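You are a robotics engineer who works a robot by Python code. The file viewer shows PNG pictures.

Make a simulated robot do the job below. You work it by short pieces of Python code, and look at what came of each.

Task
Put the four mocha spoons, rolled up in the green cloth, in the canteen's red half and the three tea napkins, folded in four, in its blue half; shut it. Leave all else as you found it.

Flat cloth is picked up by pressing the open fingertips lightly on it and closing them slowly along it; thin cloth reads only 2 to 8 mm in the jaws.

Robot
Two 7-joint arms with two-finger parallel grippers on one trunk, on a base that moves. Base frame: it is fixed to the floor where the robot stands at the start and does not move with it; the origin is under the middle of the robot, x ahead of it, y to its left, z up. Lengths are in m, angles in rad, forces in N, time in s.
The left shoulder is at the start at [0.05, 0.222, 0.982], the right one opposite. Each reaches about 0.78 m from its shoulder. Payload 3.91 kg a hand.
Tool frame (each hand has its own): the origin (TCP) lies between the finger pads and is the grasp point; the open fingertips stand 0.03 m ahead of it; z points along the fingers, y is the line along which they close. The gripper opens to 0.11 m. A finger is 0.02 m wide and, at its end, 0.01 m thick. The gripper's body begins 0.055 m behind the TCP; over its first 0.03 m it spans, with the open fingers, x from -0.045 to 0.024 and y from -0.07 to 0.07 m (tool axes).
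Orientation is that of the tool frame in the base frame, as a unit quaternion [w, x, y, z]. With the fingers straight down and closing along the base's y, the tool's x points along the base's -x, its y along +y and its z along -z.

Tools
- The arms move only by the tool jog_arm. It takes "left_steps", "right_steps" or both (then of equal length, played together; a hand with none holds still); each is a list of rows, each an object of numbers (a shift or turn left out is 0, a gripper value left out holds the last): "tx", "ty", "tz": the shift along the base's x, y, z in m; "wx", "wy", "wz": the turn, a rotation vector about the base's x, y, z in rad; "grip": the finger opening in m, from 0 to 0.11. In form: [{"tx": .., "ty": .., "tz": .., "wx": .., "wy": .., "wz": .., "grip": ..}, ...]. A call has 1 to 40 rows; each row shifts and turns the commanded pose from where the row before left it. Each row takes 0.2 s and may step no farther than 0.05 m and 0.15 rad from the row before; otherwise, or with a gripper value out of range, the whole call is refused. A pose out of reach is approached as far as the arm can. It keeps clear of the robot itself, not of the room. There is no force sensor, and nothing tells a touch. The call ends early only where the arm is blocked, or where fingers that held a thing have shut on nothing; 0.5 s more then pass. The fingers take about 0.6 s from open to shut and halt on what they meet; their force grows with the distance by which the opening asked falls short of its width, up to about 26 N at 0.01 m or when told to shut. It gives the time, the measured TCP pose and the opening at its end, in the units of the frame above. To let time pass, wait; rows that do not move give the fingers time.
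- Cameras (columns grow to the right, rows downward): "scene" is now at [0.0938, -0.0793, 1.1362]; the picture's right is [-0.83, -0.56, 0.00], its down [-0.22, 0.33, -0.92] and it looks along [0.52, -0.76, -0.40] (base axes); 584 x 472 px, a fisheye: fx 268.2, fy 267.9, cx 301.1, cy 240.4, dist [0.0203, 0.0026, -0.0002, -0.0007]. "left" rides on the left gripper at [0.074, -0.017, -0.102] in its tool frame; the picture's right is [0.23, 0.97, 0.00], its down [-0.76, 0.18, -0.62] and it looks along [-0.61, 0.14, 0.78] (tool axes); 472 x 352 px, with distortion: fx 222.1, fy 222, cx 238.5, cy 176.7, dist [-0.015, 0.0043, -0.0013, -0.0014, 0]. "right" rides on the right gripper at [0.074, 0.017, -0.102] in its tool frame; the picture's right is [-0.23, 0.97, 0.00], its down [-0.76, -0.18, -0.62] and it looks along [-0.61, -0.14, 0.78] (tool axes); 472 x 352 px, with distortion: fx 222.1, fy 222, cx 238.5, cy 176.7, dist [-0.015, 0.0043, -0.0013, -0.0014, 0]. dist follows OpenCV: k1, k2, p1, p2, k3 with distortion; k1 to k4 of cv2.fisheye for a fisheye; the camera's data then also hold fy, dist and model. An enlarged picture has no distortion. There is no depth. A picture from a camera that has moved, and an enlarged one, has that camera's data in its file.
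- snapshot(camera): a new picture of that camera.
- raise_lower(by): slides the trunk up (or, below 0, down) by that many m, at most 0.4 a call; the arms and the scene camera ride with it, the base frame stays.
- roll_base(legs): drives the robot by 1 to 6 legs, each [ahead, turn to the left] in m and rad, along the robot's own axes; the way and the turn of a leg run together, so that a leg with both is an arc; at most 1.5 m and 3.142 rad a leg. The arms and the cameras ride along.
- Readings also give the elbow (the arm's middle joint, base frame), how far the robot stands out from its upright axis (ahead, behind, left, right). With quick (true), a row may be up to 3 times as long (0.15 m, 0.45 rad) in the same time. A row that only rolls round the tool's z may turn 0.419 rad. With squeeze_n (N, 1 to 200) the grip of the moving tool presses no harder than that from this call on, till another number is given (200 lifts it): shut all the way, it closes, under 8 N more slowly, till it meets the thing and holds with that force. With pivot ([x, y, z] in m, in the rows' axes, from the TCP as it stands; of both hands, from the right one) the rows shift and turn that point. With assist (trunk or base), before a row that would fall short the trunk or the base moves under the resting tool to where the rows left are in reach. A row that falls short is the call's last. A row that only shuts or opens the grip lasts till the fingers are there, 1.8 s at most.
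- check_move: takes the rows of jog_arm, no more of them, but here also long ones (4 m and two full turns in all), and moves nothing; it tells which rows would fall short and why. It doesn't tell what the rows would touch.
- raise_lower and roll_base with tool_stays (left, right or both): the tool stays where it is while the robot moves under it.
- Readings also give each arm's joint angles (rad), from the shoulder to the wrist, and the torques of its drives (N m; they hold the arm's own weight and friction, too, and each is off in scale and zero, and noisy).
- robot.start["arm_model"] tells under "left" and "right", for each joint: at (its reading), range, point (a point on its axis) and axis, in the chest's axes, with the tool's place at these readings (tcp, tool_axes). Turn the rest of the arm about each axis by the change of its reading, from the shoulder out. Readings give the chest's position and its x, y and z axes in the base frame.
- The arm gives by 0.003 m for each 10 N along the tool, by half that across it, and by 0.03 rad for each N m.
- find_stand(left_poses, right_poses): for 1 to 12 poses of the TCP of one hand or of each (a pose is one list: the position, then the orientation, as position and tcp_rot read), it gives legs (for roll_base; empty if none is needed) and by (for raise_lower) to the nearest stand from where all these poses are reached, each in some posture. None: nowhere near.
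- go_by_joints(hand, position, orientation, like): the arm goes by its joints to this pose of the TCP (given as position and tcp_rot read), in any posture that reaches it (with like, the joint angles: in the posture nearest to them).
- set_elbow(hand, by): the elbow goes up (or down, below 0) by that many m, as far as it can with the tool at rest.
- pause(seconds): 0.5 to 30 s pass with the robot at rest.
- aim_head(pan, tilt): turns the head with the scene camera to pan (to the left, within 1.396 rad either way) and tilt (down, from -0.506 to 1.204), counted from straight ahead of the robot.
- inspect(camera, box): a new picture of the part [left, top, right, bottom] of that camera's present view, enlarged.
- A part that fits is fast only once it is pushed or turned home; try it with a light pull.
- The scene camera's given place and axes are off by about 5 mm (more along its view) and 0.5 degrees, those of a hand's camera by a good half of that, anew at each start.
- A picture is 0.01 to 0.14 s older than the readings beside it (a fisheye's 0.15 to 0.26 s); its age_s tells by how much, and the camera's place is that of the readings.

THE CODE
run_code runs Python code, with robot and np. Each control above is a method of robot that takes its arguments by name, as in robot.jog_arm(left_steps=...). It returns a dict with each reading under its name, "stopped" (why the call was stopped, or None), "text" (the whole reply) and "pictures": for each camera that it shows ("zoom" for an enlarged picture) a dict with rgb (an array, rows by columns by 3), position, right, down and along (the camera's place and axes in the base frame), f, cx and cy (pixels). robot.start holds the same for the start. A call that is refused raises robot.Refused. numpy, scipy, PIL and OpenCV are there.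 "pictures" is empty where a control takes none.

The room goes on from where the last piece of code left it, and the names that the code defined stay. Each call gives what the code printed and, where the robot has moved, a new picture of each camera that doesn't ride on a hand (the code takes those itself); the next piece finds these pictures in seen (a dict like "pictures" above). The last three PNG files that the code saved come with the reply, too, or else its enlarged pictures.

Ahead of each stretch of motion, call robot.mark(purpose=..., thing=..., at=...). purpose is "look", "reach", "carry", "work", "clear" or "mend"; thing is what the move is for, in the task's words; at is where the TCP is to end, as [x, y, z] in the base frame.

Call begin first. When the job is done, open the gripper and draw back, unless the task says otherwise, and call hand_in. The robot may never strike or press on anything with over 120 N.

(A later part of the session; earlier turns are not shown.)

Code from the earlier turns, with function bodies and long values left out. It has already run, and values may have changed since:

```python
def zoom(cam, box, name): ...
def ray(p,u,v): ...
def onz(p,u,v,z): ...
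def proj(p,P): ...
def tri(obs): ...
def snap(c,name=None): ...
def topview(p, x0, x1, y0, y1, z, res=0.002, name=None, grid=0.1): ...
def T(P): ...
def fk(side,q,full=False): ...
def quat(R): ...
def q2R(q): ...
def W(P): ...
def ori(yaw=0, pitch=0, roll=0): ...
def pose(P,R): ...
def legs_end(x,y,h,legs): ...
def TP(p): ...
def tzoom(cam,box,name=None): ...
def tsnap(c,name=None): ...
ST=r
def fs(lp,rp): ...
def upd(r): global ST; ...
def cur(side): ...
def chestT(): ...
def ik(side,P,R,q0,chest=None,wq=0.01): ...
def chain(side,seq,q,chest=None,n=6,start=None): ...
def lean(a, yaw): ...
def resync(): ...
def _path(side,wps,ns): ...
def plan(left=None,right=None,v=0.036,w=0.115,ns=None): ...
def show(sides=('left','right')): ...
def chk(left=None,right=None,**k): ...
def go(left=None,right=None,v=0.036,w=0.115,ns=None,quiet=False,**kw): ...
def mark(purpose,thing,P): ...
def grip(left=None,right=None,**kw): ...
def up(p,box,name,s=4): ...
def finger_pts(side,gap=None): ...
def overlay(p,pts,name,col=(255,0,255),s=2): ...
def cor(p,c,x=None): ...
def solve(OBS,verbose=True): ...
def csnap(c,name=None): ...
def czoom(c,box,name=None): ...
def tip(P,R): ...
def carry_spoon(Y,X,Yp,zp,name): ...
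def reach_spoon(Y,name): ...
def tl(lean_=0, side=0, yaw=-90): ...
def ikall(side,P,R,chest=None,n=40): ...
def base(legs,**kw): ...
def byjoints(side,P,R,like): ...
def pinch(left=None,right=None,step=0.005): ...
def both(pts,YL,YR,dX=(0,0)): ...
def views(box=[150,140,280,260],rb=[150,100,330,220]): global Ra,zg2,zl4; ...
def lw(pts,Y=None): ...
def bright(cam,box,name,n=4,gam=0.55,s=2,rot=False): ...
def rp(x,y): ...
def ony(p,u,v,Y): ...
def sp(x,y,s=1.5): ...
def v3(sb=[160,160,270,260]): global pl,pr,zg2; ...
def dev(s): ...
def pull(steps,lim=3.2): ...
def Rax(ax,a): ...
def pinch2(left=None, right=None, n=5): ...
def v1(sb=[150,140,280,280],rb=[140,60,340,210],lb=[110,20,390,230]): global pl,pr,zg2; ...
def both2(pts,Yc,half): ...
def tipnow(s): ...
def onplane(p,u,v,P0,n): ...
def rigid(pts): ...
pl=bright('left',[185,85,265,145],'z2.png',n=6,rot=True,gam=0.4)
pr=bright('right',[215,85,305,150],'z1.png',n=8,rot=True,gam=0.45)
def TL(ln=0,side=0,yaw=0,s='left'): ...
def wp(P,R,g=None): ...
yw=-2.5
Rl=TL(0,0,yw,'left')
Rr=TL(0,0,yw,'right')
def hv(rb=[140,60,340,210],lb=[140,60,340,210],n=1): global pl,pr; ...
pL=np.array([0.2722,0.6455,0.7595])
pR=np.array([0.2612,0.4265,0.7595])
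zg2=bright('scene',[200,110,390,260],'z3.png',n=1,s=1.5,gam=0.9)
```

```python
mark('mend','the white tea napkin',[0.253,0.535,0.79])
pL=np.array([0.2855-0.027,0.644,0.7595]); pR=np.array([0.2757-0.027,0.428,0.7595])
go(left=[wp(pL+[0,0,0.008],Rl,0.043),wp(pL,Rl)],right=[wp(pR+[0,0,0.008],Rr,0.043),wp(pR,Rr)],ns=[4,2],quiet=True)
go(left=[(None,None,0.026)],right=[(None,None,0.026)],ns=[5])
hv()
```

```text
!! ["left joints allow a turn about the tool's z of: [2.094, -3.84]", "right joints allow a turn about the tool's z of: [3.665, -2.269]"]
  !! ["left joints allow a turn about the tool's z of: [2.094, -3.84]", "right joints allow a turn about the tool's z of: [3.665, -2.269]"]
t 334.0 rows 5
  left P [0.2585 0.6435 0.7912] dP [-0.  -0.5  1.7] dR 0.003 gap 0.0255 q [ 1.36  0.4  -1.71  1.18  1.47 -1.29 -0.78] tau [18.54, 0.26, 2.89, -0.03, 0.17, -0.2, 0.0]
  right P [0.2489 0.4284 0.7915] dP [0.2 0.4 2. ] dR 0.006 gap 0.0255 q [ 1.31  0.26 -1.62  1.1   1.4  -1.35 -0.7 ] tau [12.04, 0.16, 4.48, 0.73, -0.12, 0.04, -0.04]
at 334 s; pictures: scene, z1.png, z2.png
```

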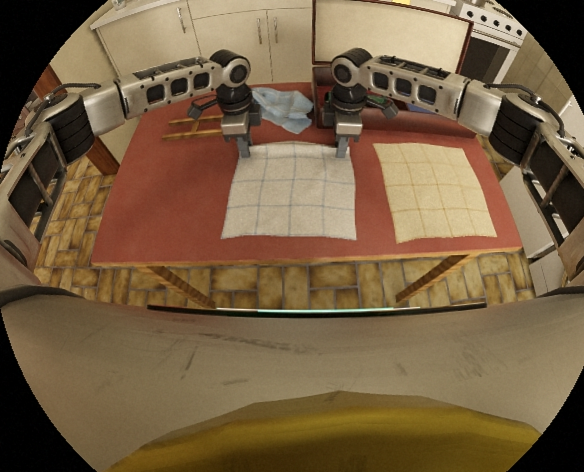

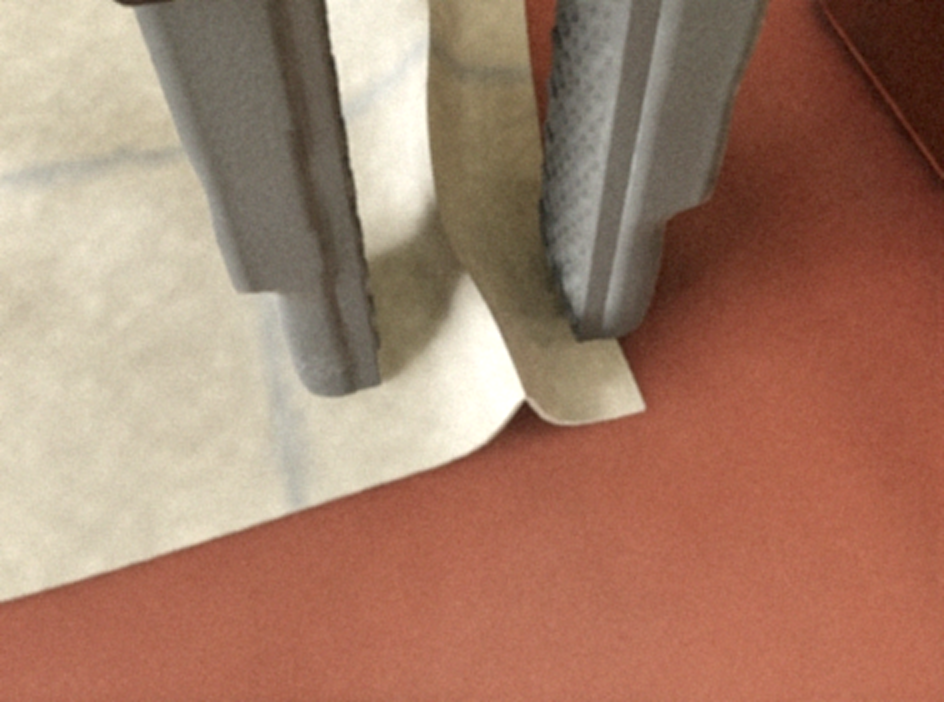

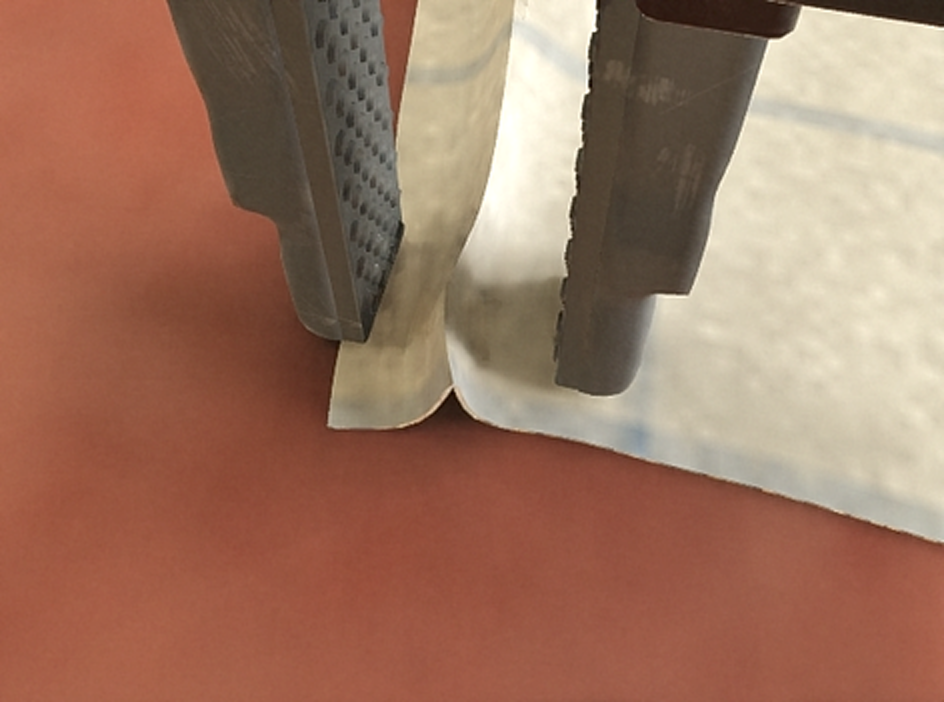

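```python
mark('work','the white tea napkin',[0.035,0.55,0.795])
pinch2([0,0,0],[0,0,0],n=4)
if min(ST['left_finger_gap'],ST['right_finger_gap'])>0.0008:
    def fold_pts(pts,yw):
        # pts: (shift along the fold's axis, z, lean)
        u=np.array([np.cos(np.radians(yw)),np.sin(np.radians(yw)),0])
        return dict(left=[wp(np.r_[(pL+u*p[0])[:2],p[1]],TL(p[2],0,yw,'left'),p[3] if len(p)>3 else None) for p in pts],
                    right=[wp(np.r_[(pR+u*p[0])[:2],p[1]],TL(p[2],0,yw,'right'),p[3] if len(p)>3 else None) for p in pts])
    go(**fold_pts([(-0.015,0.795,4),(-0.06,0.838,14),(-0.12,0.848,25),(-0.175,0.822,33)],yw),ns=[3,3,3,4])
hv(rb=[100,30,400,255],lb=[80,30,380,255])
zg2=bright('scene',[190,120,400,280],'z3.png',n=1,s=1.5,gam=0.9)
```

```text
!! ["left joints allow a turn about the tool's z of: [2.094, -3.84]", "right joints allow a turn about the tool's z of: [3.665, -2.269]"]
  left P [0.2587 0.6432 0.7911] dP [ 0.2 -0.9  1.6] dR 0.006 gap 0.0021 q [ 1.36  0.4  -1.71  1.18  1.47 -1.3  -0.78] tau [18.44, -0.09, 3.04, -0.18, 0.08, 0.11, 0.04]
  right P [0.2496 0.4282 0.7915] dP [0.9 0.2 2. ] dR 0.006 gap 0.0021 q [ 1.31  0.26 -1.62  1.1   1.4  -1.35 -0.71] tau [12.27, -0.07, 4.4, 0.86, -0.07, -0.06, -0.02]
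  !! ["left joints allow a turn about the tool's z of: [3.84, -4.189]", "right joints allow a turn about the tool's z of: [4.014, -4.189]"]
t 344.2 rows 13
  left P [0.0675 0.6522 0.8469] dP [ 0.2 -0.2 -0.3] dR 0.004 gap 0.0021 q [ 1.36  0.78 -1.91  2.46  0.51 -1.51  0.24] tau [12.54, 0.17, 2.69, 1.43, -0.49, -0.26, -0.04]
  right P [0.0575 0.4359 0.8472] dP [-0.  -0.4  0. ] dR 0.005 gap 0.0021 q [ 1.35  0.52 -1.88  2.36  0.59 -1.62  0.36] tau [9.21, -0.72, 5.37, 2.09, -0.46, -0.17, -0.06]
at 344 s; pictures: scene, z1.png, z2.png, z3.png
```

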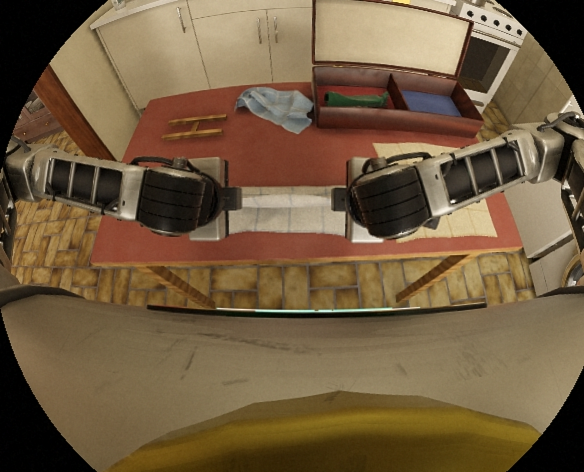

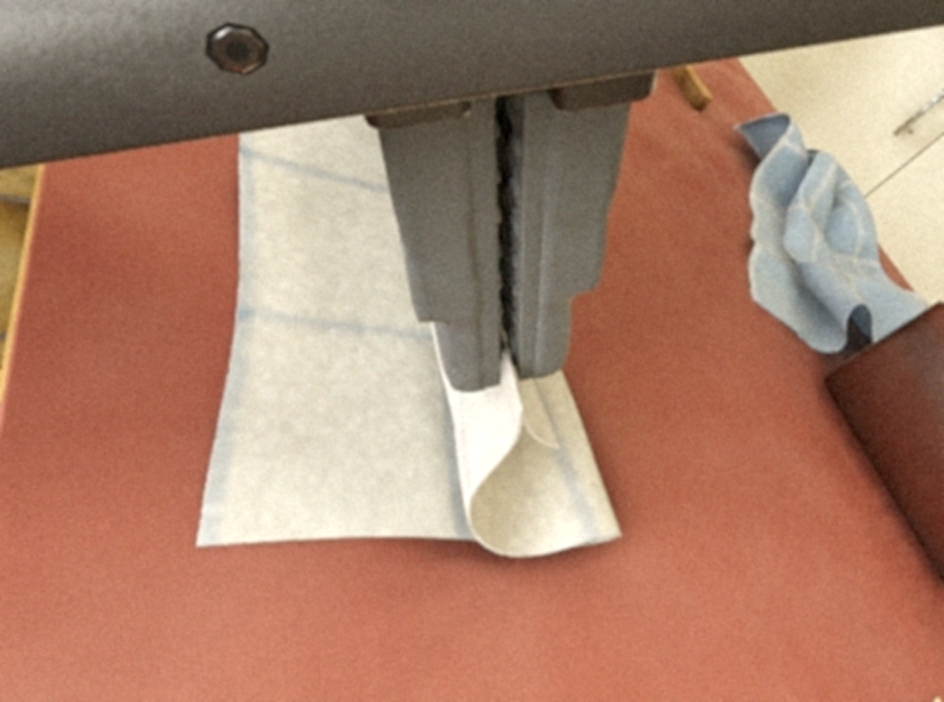

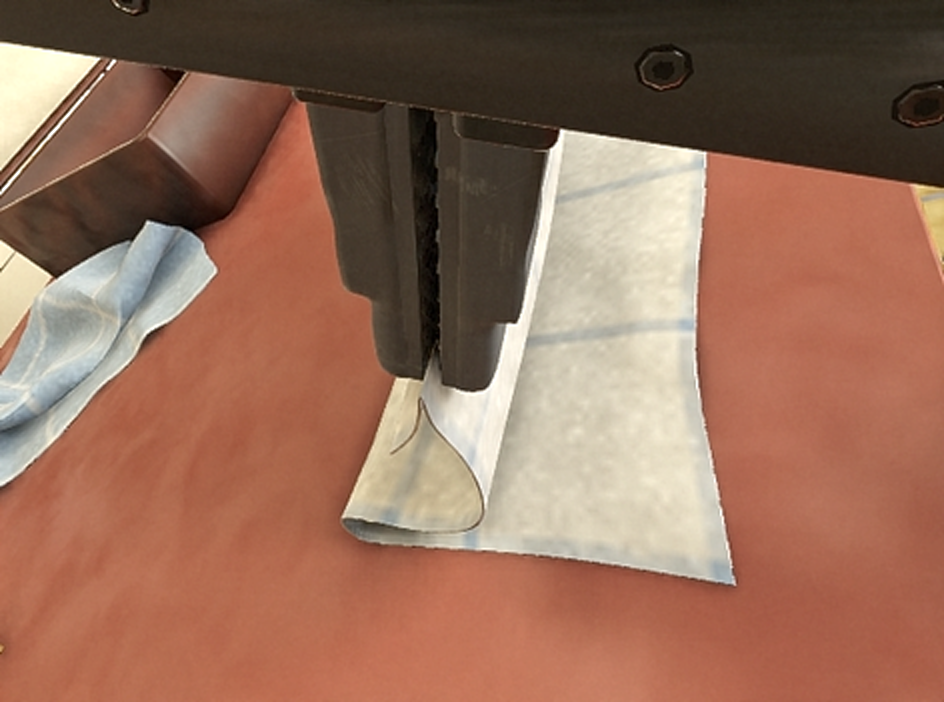

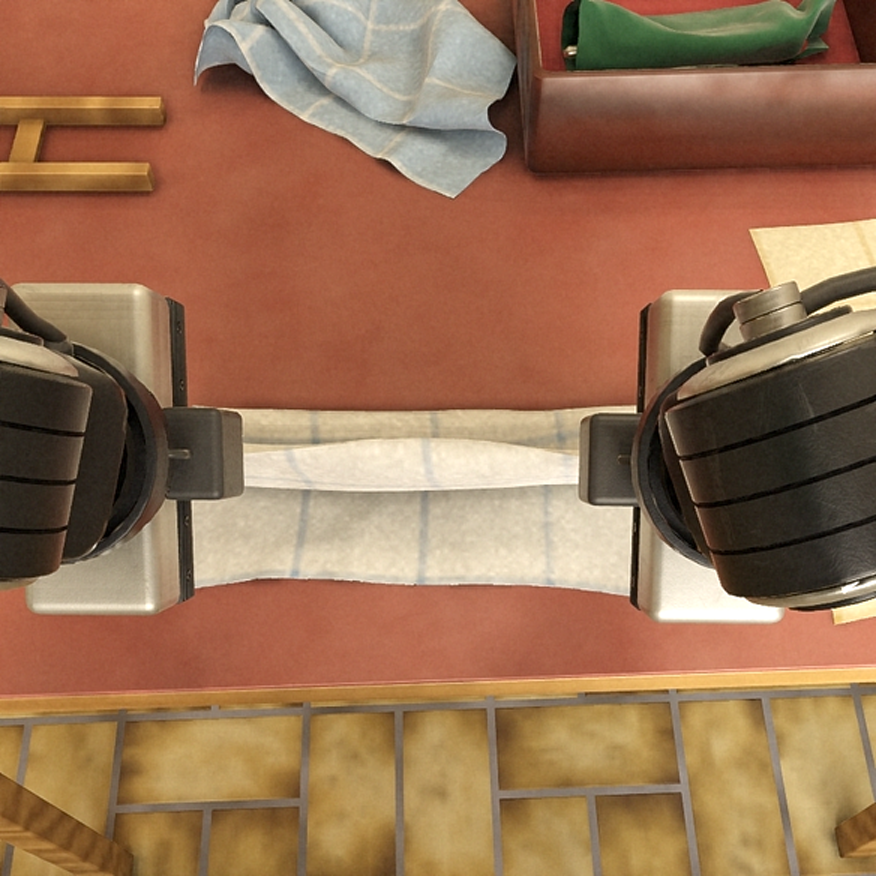

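```python
cR=onz(pr,*rp(198,546),0.7612); cL=onz(pl,*rp(735,585),0.7612)
print('lower corners',cR,cL)
print('fold ends',onz(pr,*rp(621,535),0.764),onz(pl,*rp(342,522),0.766))
print('tips',tipnow('right'),tipnow('left'))
for nm,p,pts_,Y in (('R',pr,[(521,425),(557,447),(470,510)],0.4155),('L',pl,[(421,398),(391,455),(484,510)],0.672)):
    print(nm,[np.round(ony(p,*rp(*q),Y),4) for q in pts_])
print('near edge',[np.round(onz(zg2,*sp(x,y),0.7612),3) for x,y in [(200,587),(300,578),(420,585),(550,586),(630,595)]])
```

```text
lower corners [0.0283 0.4199 0.7612] [0.0429 0.6789 0.7612]
fold ends [0.1491 0.4111 0.764 ] [0.1544 0.666  0.766 ]
tips [0.0739 0.4356 0.822 ] [0.0837 0.6516 0.822 ]
R [array([0.0701, 0.4155, 0.8257]), array([0.0864, 0.4155, 0.816 ]), array([0.0841, 0.4155, 0.7826])]
L [array([0.0756, 0.672 , 0.8357]), array([0.097 , 0.672 , 0.8159]), array([0.0912, 0.672 , 0.7864])]
near edge [array([0.045, 0.66 , 0.761]), array([0.048, 0.609, 0.761]), array([0.042, 0.548, 0.761]), array([0.04 , 0.482, 0.761]), array([0.033, 0.442, 0.761])]
at 344 s; pictures: none, as the robot has not moved
```

```python
FL=np.array([0.174,0.652]); FR=np.array([0.160,0.436])
def fp(pts,yw=yw):
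    u=np.array([np.cos(np.radians(yw)),np.sin(np.radians(yw))])
    return dict(left=[wp(np.r_[FL+u*p[0],0.762+p[1]],TL(p[2],0,yw,'left'),p[3] if len(p)>3 else None) for p in pts],
                right=[wp(np.r_[FR+u*p[0],0.762+p[1]],TL(p[2],0,yw,'right'),p[3] if len(p)>3 else None) for p in pts])
mark('mend','the white tea napkin',[0.06,0.548,0.795])
go(**fp([(-0.022,0.114,22),(0.016,0.088,20),(-0.015,0.076,24),(-0.05,0.045,30)]),ns=[5,3,3,4])
hv(rb=[100,30,400,255],lb=[80,30,380,255])
```

```text
!! ["left joints allow a turn about the tool's z of: [3.665, -4.189]", "right joints allow a turn about the tool's z of: [4.014, -3.84]"]
t 347.7 rows 15
  left P [0.1085 0.6547 0.8322] dP [-0.6 -0.2 -0.8] dR 0.002 gap 0.0021 q [ 1.35  0.79 -1.87  2.28  0.61 -1.36  0.1 ] tau [13.57, 0.5, 3.58, 0.82, -0.5, -0.11, -0.02]
  right P [0.096  0.4386 0.8331] dP [ 0.9 -0.3  0.1] dR 0.006 gap 0.0021 q [ 1.33  0.53 -1.83  2.2   0.65 -1.49  0.23] tau [9.22, -0.71, 5.72, 2.5, -0.42, -0.15, 0.03]
at 348 s; pictures: scene, z1.png, z2.png
```

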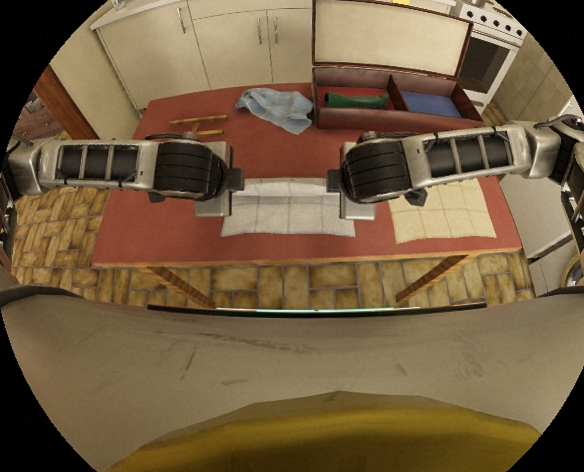

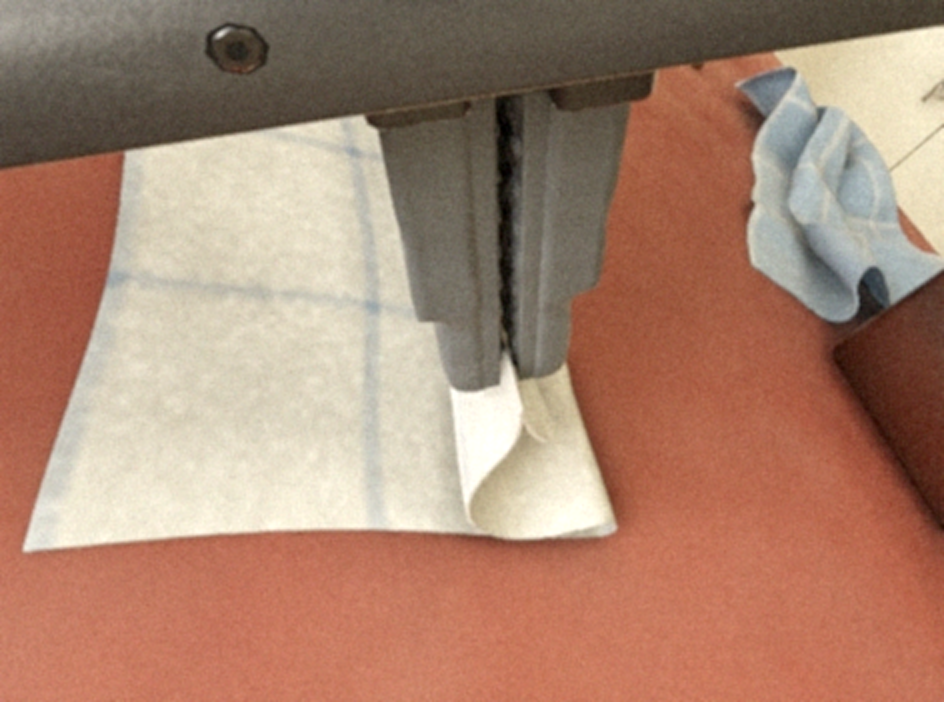

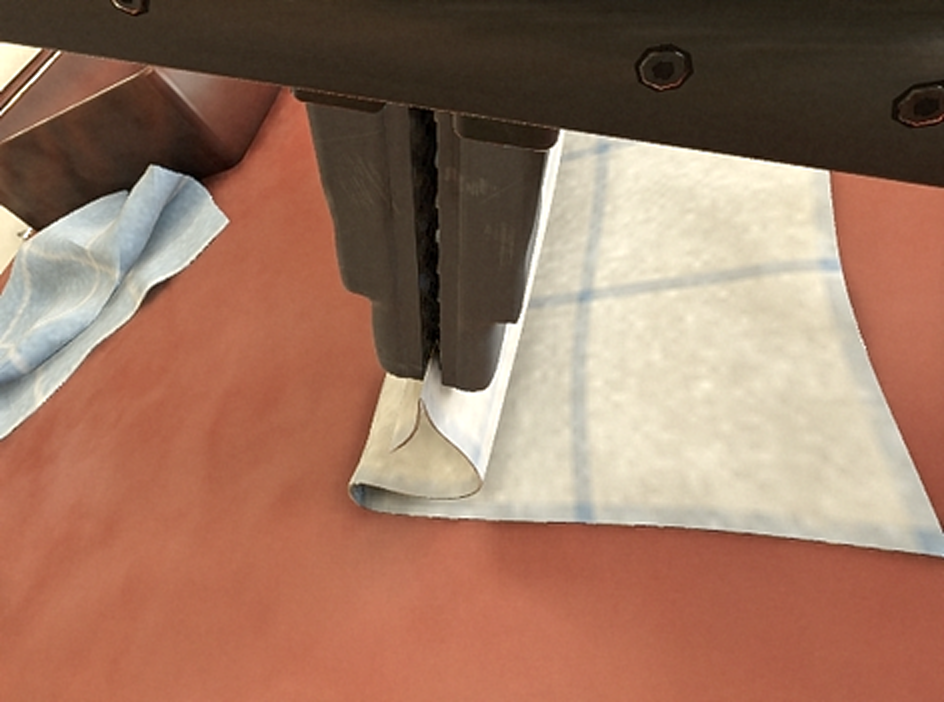

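```python
mark('work','the white tea napkin',[0.06,0.548,0.795])
go(**fp([(-0.074,0.023,32),(-0.094,0.009,33)]),ns=[3,3],quiet=True)
mark('clear','the white tea napkin',[0.08,0.548,0.81])
go(**fp([(-0.094+0.004,0.0135,33,0.014),(-0.094+0.01,0.021,28,0.04)]),ns=[3,3])
hv(rb=[100,30,400,255],lb=[80,30,380,255])
```

```text
!! ["left joints allow a turn about the tool's z of: [3.84, -4.189]", "right joints allow a turn about the tool's z of: [3.84, -4.014]"]
  !! ["left joints allow a turn about the tool's z of: [3.665, -4.189]", "right joints allow a turn about the tool's z of: [3.84, -4.014]"]
t 351.3 rows 6
  left P [0.0758 0.6564 0.8099] dP [-0.2  0.1  0.4] dR 0.002 gap 0.0403 q [ 1.3   0.79 -1.92  2.33  0.55 -1.39  0.17] tau [13.16, 0.69, 2.96, 2.04, -0.35, -0.11, -0.01]
  right P [0.0626 0.4403 0.8094] dP [ 0.6  0.  -0.1] dR 0.005 gap 0.0403 q [ 1.28  0.52 -1.88  2.24  0.6  -1.52  0.3 ] tau [9.01, 0.25, 5.05, 2.72, -0.58, -0.12, 0.03]
at 351 s; pictures: scene, z1.png, z2.png
```

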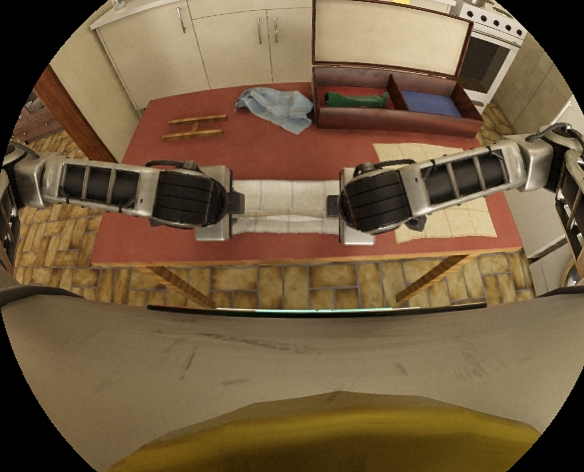

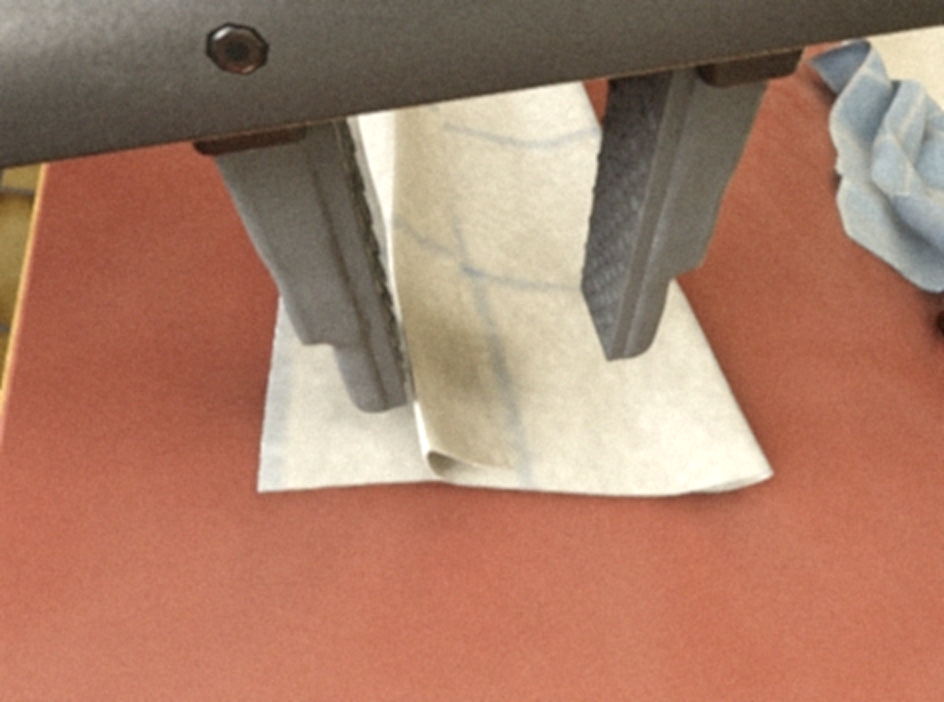

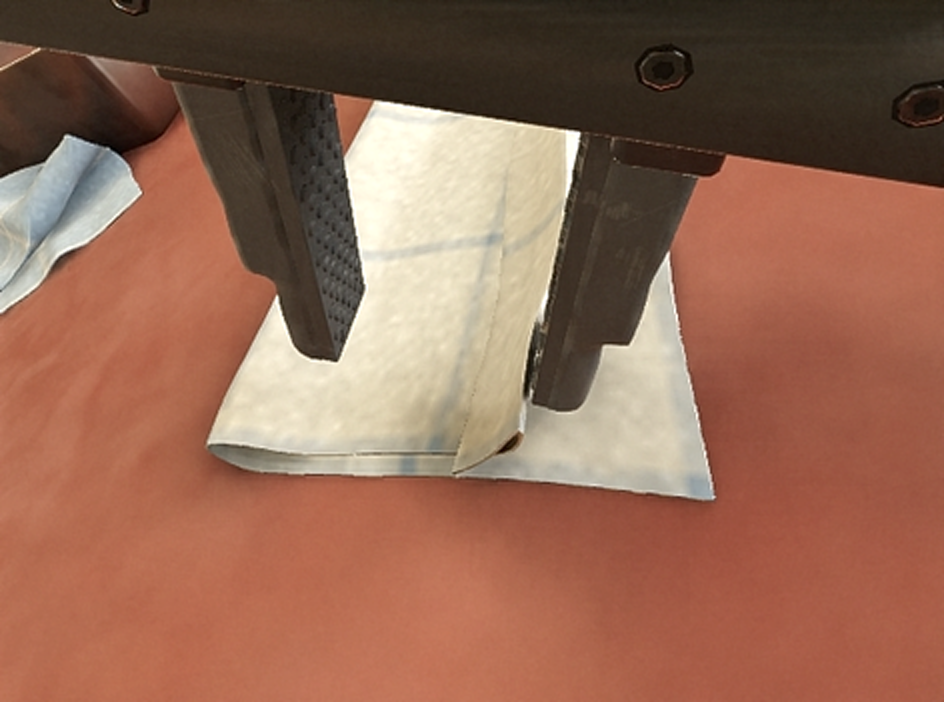

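```python
pr=bright('right',[215,75,325,157],'z1.png',rot=True,n=6,gam=1.6)
pl=bright('left',[200,75,310,157],'z2.png',n=4,rot=True,gam=1.6)
zg2=bright('scene',[225,165,355,250],'z3.png',n=2,s=1.5,gam=1.4)
```

```text
at 351 s; pictures: z1.png, z2.png, z3.png
```

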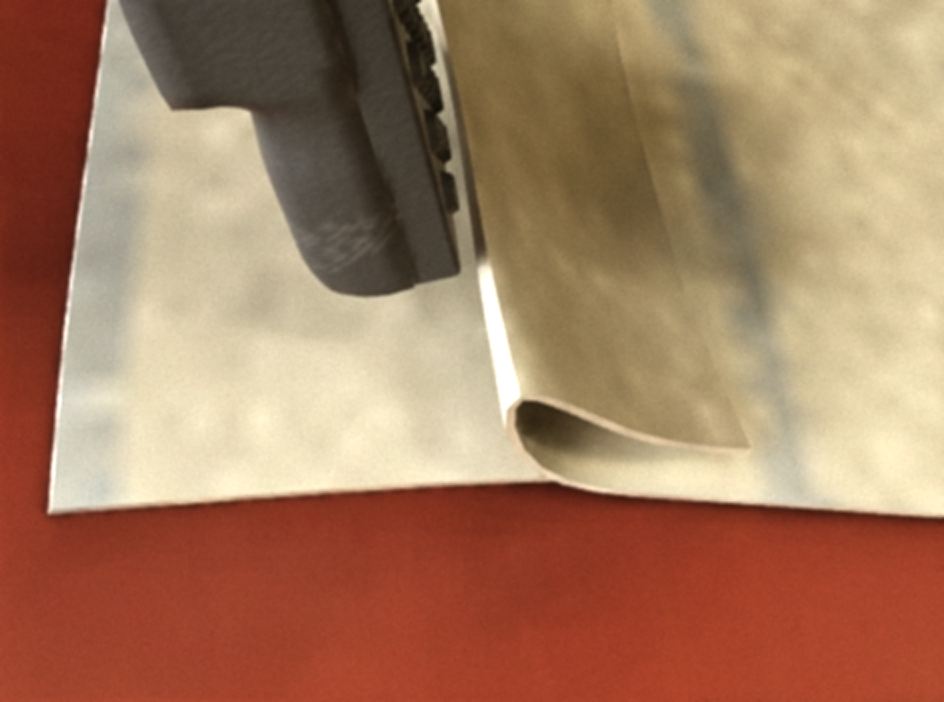

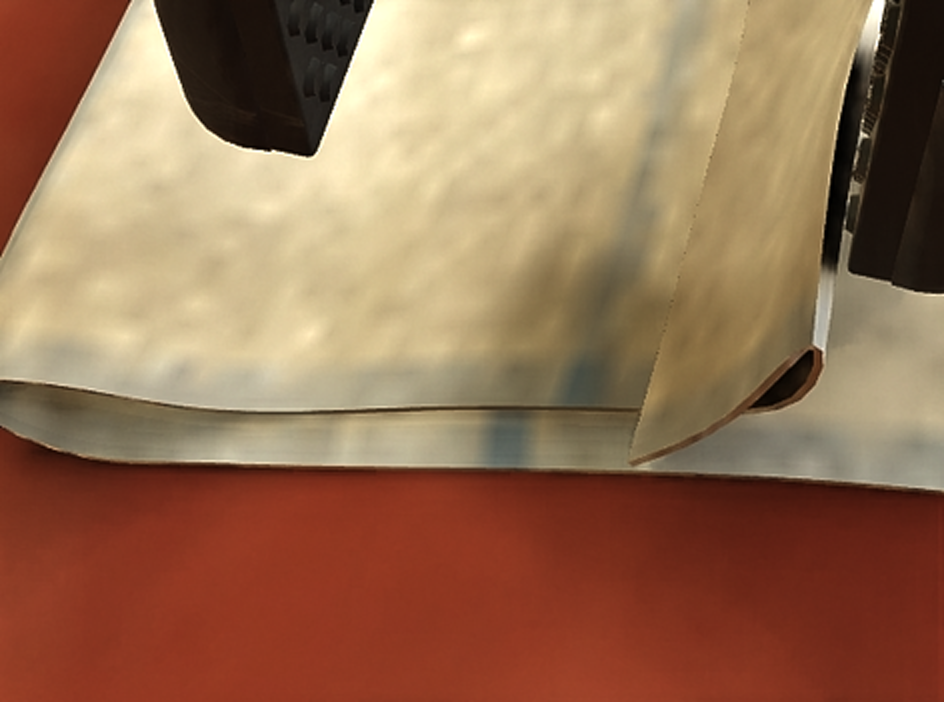

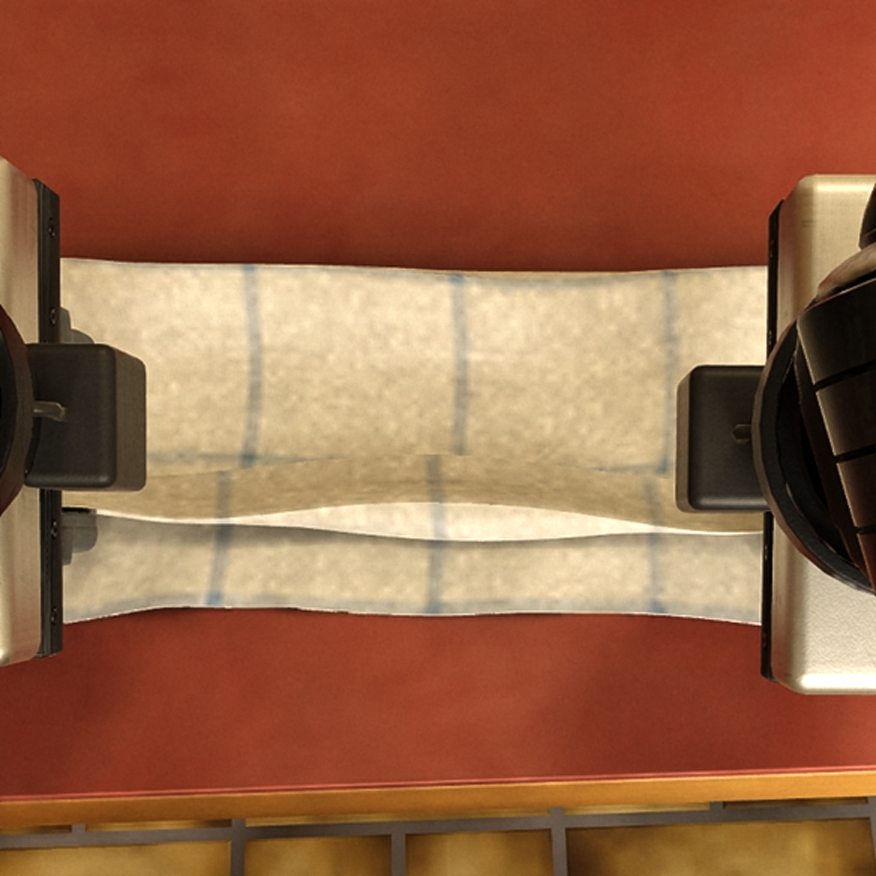

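```python
tR=onz(pr,*rp(680,280),0.765); tL=onz(pl,*rp(685,250),0.765)
print('tail edges',tR,tL,'apex',onz(pr,*rp(487,270),0.772),onz(pl,*rp(822,270),0.772))
u=np.array([np.cos(np.radians(yw)),np.sin(np.radians(yw)),0])
g=0.05
def sweep(xl,xr,z,ln=0,g=g,yl=0.654,yr=0.439):
    # xl,xr: X of the far pad's face
    return wp([xl-g/2,yl,z],TL(ln,0,yw,'left'),g), wp([xr-g/2,yr,z],TL(ln,0,yw,'right'),g)
w=[sweep(tL[0]+0.012,tR[0]+0.012,0.776,6),sweep(tL[0]+0.007,tR[0]+0.007,0.7642,0),sweep(tL[0]-0.018,tR[0]-0.018,0.7642,0)]
mark('work','the white tea napkin',[0.04,0.548,0.795])
go(left=[x[0] for x in w],right=[x[1] for x in w],ns=[4,3,5])
hv(rb=[140,40,380,220],lb=[110,40,350,220])
```

```text
tail edges [0.0806 0.435  0.765 ] [0.0924 0.6567 0.765 ] apex [0.0597 0.4325 0.772 ] [0.076  0.6635 0.772 ]
  !! ["left joints allow a turn about the tool's z of: [2.967, -3.491]", "right joints allow a turn about the tool's z of: [3.316, -3.142]"]
t 354.0 rows 12
  left P [0.0488 0.6541 0.7935] dP [-0.6  0.1 -0.7] dR 0.003 gap 0.05 q [ 1.35  0.75 -1.84  2.14  1.19 -1.31 -0.12] tau [14.14, 0.51, 3.34, 0.88, 0.09, -0.09, -0.01]
  right P [0.0377 0.439  0.7938] dP [ 0.1 -0.  -0.4] dR 0.005 gap 0.05 q [ 1.28  0.54 -1.77  2.07  1.18 -1.4   0.02] tau [10.16, 0.24, 5.74, 2.36, 0.05, 0.02, -0.05]
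at 354 s; pictures: scene, z1.png, z2.png
```

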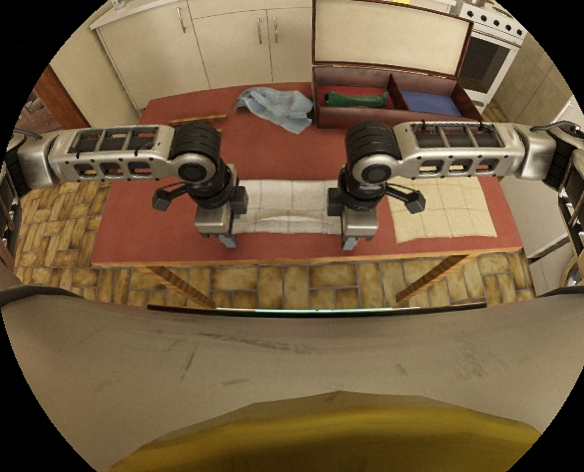

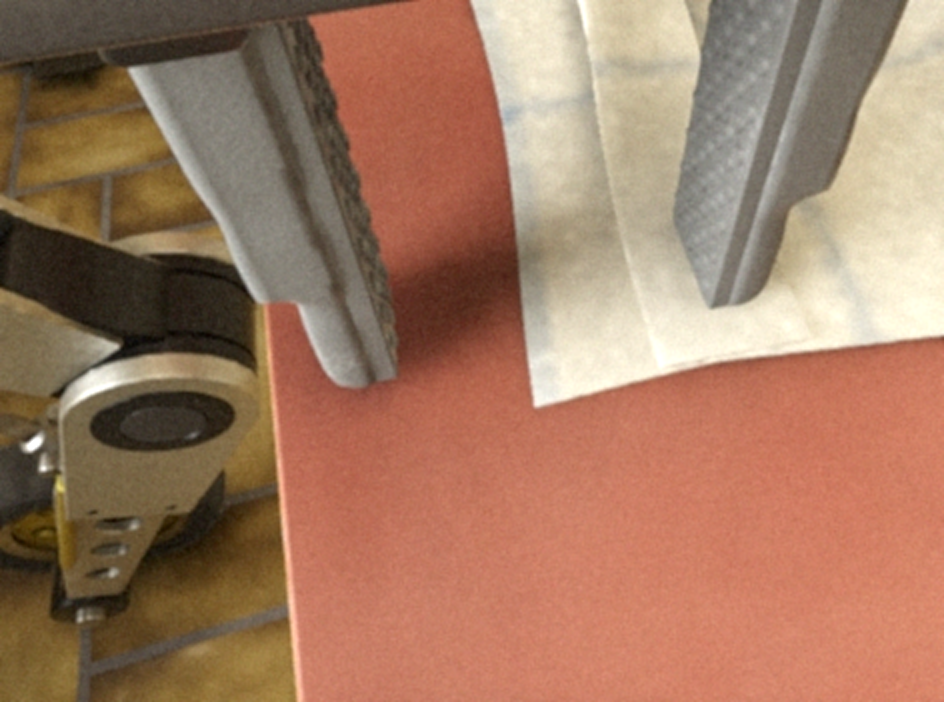

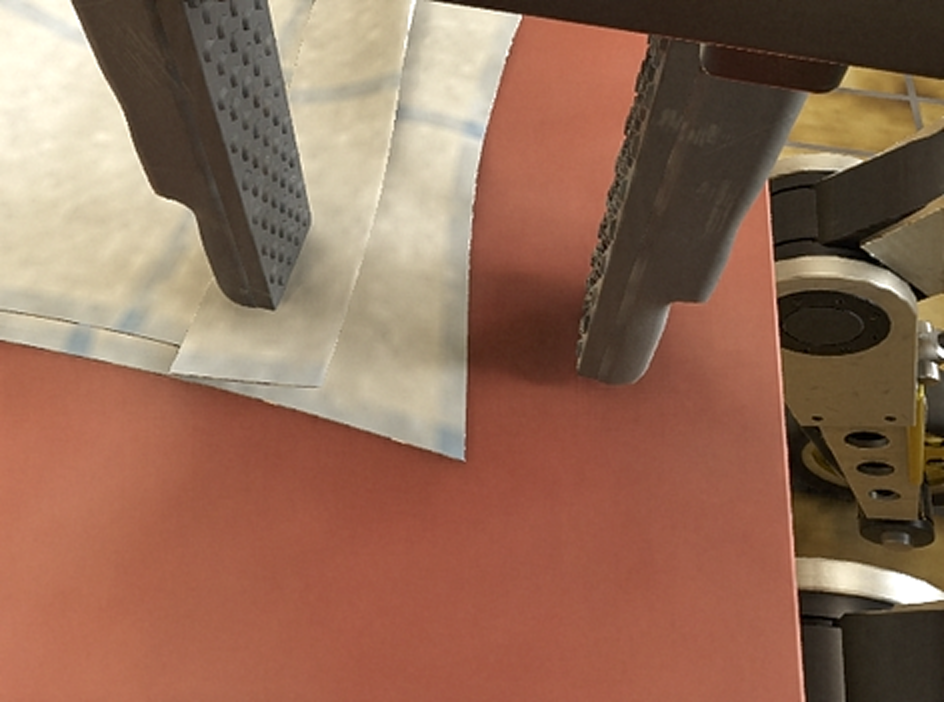

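```python
tR=onz(pr,*rp(795,290),0.7632); tL=onz(pl,*rp(200,305),0.7632)
print('tail edges',tR,tL,'hem folds',onz(pr,*rp(640,300),0.7632),onz(pl,*rp(345,300),0.7632),'lower corners',onz(pr,*rp(535,407),0.7612),onz(pl,*rp(465,461),0.7612))
def astride(xl,xr,g,z,dz,yl,yr):
    # xl,xr: X of the FAR pad's face; dz: how much higher the near fingertip is
    ln=-np.degrees(np.arctan2(dz,g+0.01))
    return wp([xl-g/2,yl,z],TL(ln,0,yw,'left'),g), wp([xr-g/2,yr,z],TL(ln,0,yw,'right'),g)
g0=0.028
aL=tL[0]+0.001+g0; aR=tR[0]+0.001+g0
yl,yr=0.650,0.443
w=[astride(aL-0.035,aR-0.035,0.04,0.775,0.0005,yl,yr),astride(aL,aR,g0,0.771,0.001,yl,yr),astride(aL,aR,g0,0.7615,0.001,yl,yr)]
mark('mend','the white tea napkin',[0.075,0.548,0.792])
go(left=[x[0] for x in w],right=[x[1] for x in w],ns=[2,3,3])
w=[astride(aL,aR,g0+0.022,0.7615,0.001,yl+0.0005,yr+0.0005)]
go(left=[x[0] for x in w],right=[x[1] for x in w],ns=[6])
hv(rb=[140,40,380,220],lb=[110,40,350,220])
```

```text
tail edges [0.0794 0.4292 0.7632] [0.0892 0.6625 0.7632] hem folds [0.0527 0.4345 0.7632] [0.0649 0.657  0.7632] lower corners [0.0306 0.4216 0.7612] [0.04   0.68   0.7612]
  !! ["left joints allow a turn about the tool's z of: [2.618, -3.316]", "right joints allow a turn about the tool's z of: [3.491, -2.793]"]
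t 355.8 rows 8
  left P [0.1045 0.6497 0.7923] dP [-0.5 -0.3  0.8] dR 0.002 gap 0.028 q [ 1.37  0.68 -1.81  1.91  1.32 -1.29 -0.3 ] tau [14.99, 0.38, 3.09, 0.55, -0.03, 0.16, 0.03]
  right P [0.0958 0.4425 0.7925] dP [ 0.7 -0.4  1. ] dR 0.005 gap 0.028 q [ 1.3   0.48 -1.72  1.82  1.29 -1.38 -0.19] tau [9.93, -0.75, 5.5, 1.4, -0.11, 0.22, -0.03]
  !! ["left joints allow a turn about the tool's z of: [2.793, -3.316]", "right joints allow a turn about the tool's z of: [3.491, -2.793]"]
t 357.5 rows 6
  left P [0.0935 0.6502 0.792 ] dP [-0.2 -0.3  0.5] dR 0.003 gap 0.0504 q [ 1.36  0.7  -1.82  1.96  1.28 -1.29 -0.26] tau [13.37, 0.72, 2.56, 1.39, 0.23, -0.2, 0.08]
  right P [0.0844 0.4434 0.7923] dP [ 0.6 -0.1  0.8] dR 0.003 gap 0.05 q [ 1.29  0.5  -1.72  1.87  1.25 -1.38 -0.14] tau [9.69, -0.52, 4.93, 1.93, 0.24, -0.01, 0.0]
at 357 s; pictures: scene, z1.png, z2.png
```

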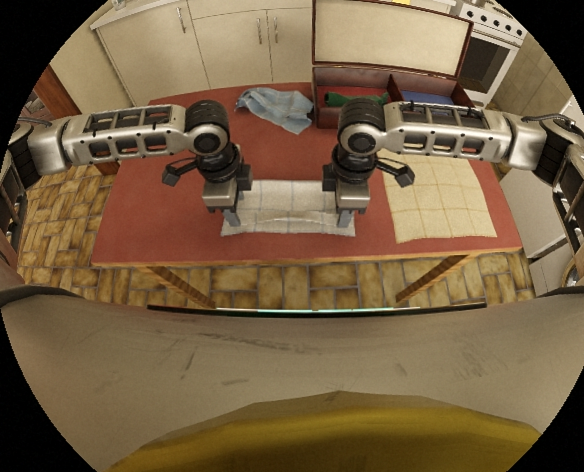

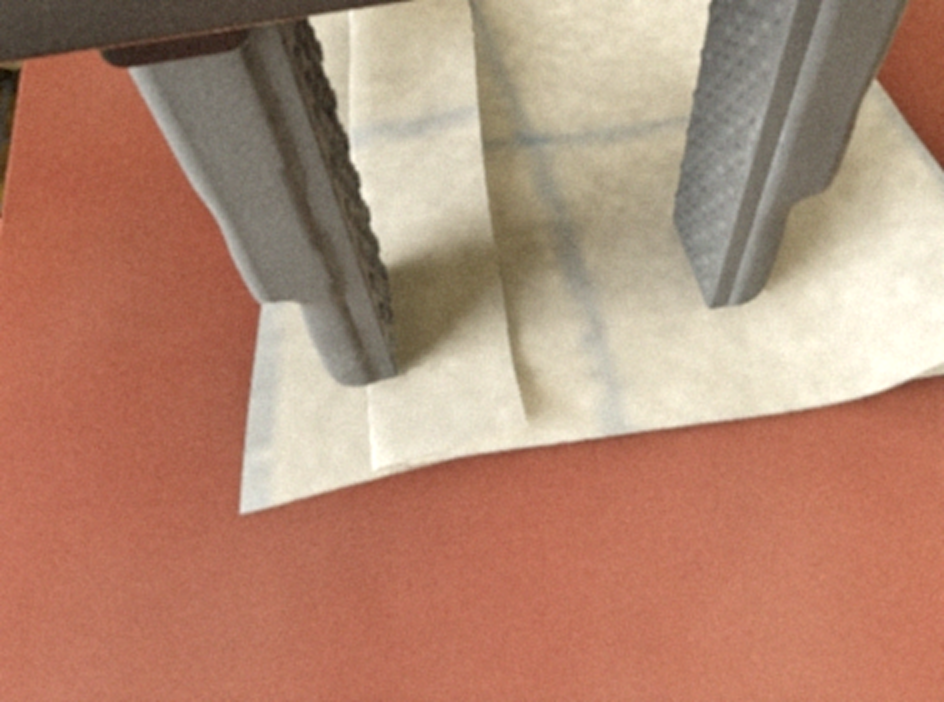

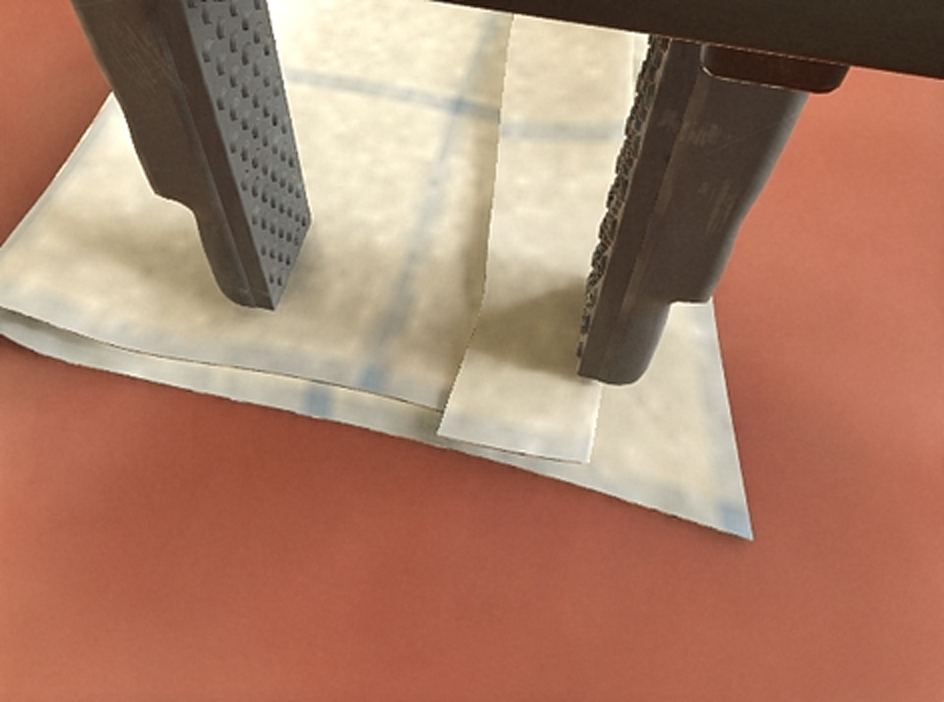

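```python
pr=bright('right',[200,80,300,155],'z1.png',rot=True,n=6,gam=1.6)
pl=bright('left',[195,80,295,155],'z2.png',n=4,rot=True,gam=1.6)
zg2=bright('scene',[215,170,365,250],'z3.png',n=3,s=1.5,gam=1.6)
```

```text
at 357 s; pictures: z1.png, z2.png, z3.png
```

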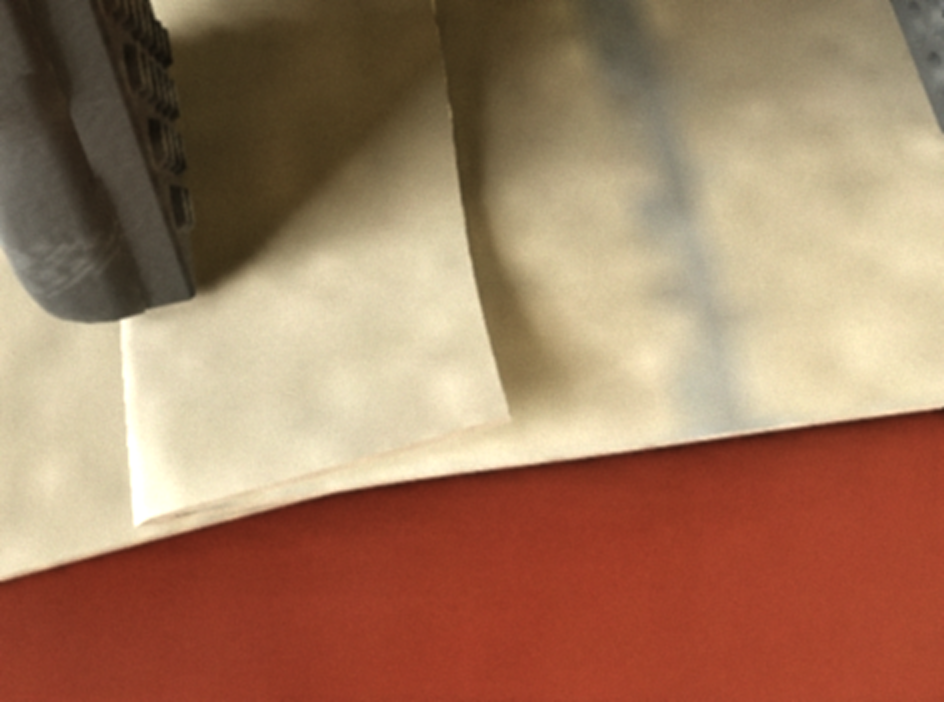

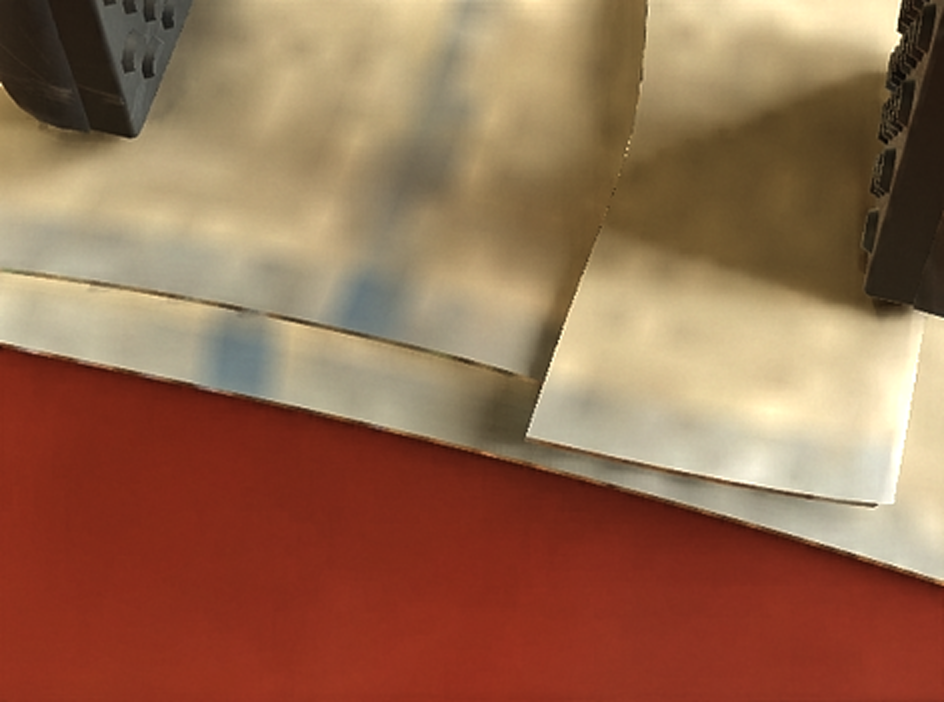

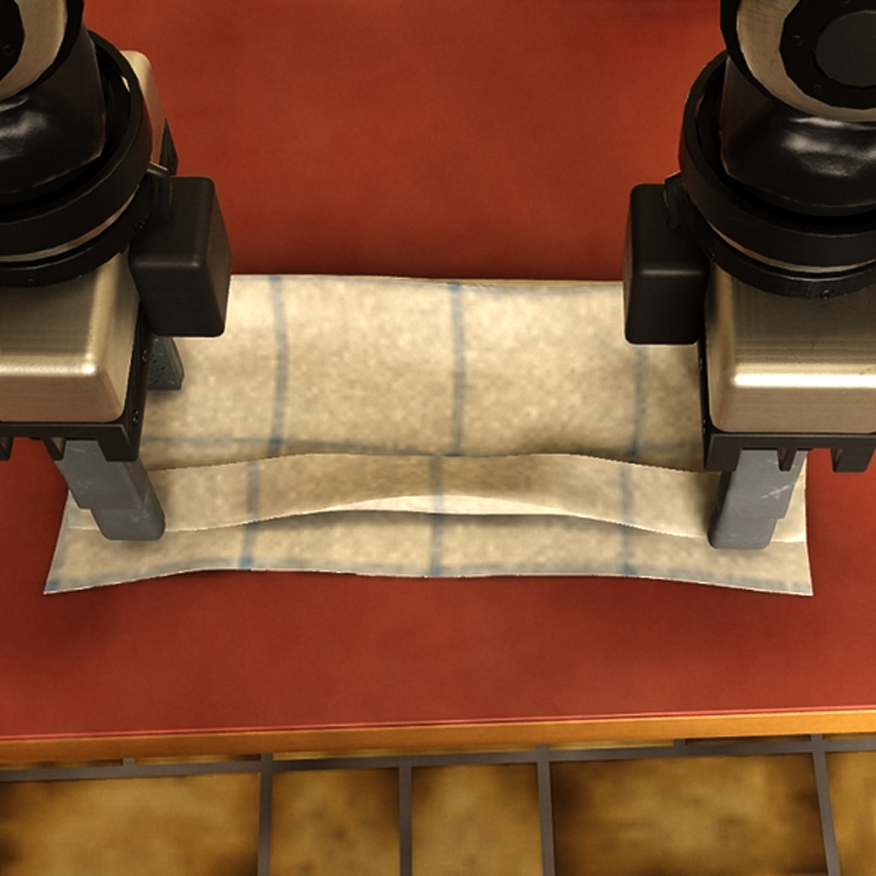

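```python
nL=aL-0.05; nR=aR-0.05
yl,yr=0.6505,0.4435
w=[astride(nL+0.05,nR+0.05,0.05,0.762,0.0,yl,yr),astride(nL+0.028,nR+0.028,0.028,0.762,0.0,yl,yr),astride(nL+0.013,nR+0.013,0.013,0.762,0.0,yl,yr)]
go(left=[x[0] for x in w],right=[x[1] for x in w],ns=[2,4,5])
hv(rb=[180,70,320,175],lb=[170,70,310,175])
zg2=bright('scene',[215,170,365,250],'z3.png',n=1,s=1.5,gam=1.4)
```

```text
!! ["left joints allow a turn about the tool's z of: [2.793, -3.316]", "right joints allow a turn about the tool's z of: [3.491, -2.967]"]
t 360.2 rows 11
  left P [0.0741 0.6502 0.7922] dP [-0.6 -0.3  0.2] dR 0.006 gap 0.0129 q [ 1.35  0.72 -1.83  2.04  1.24 -1.3  -0.19] tau [14.98, 0.12, 3.21, 0.78, 0.04, -0.14, 0.03]
  right P [0.0654 0.4433 0.7927] dP [ 0.6 -0.2  0.7] dR 0.004 gap 0.0109 q [ 1.28  0.52 -1.74  1.96  1.21 -1.39 -0.07] tau [10.08, 0.24, 5.56, 2.22, -0.05, 0.04, 0.01]
at 360 s; pictures: scene, z1.png, z2.png, z3.png
```

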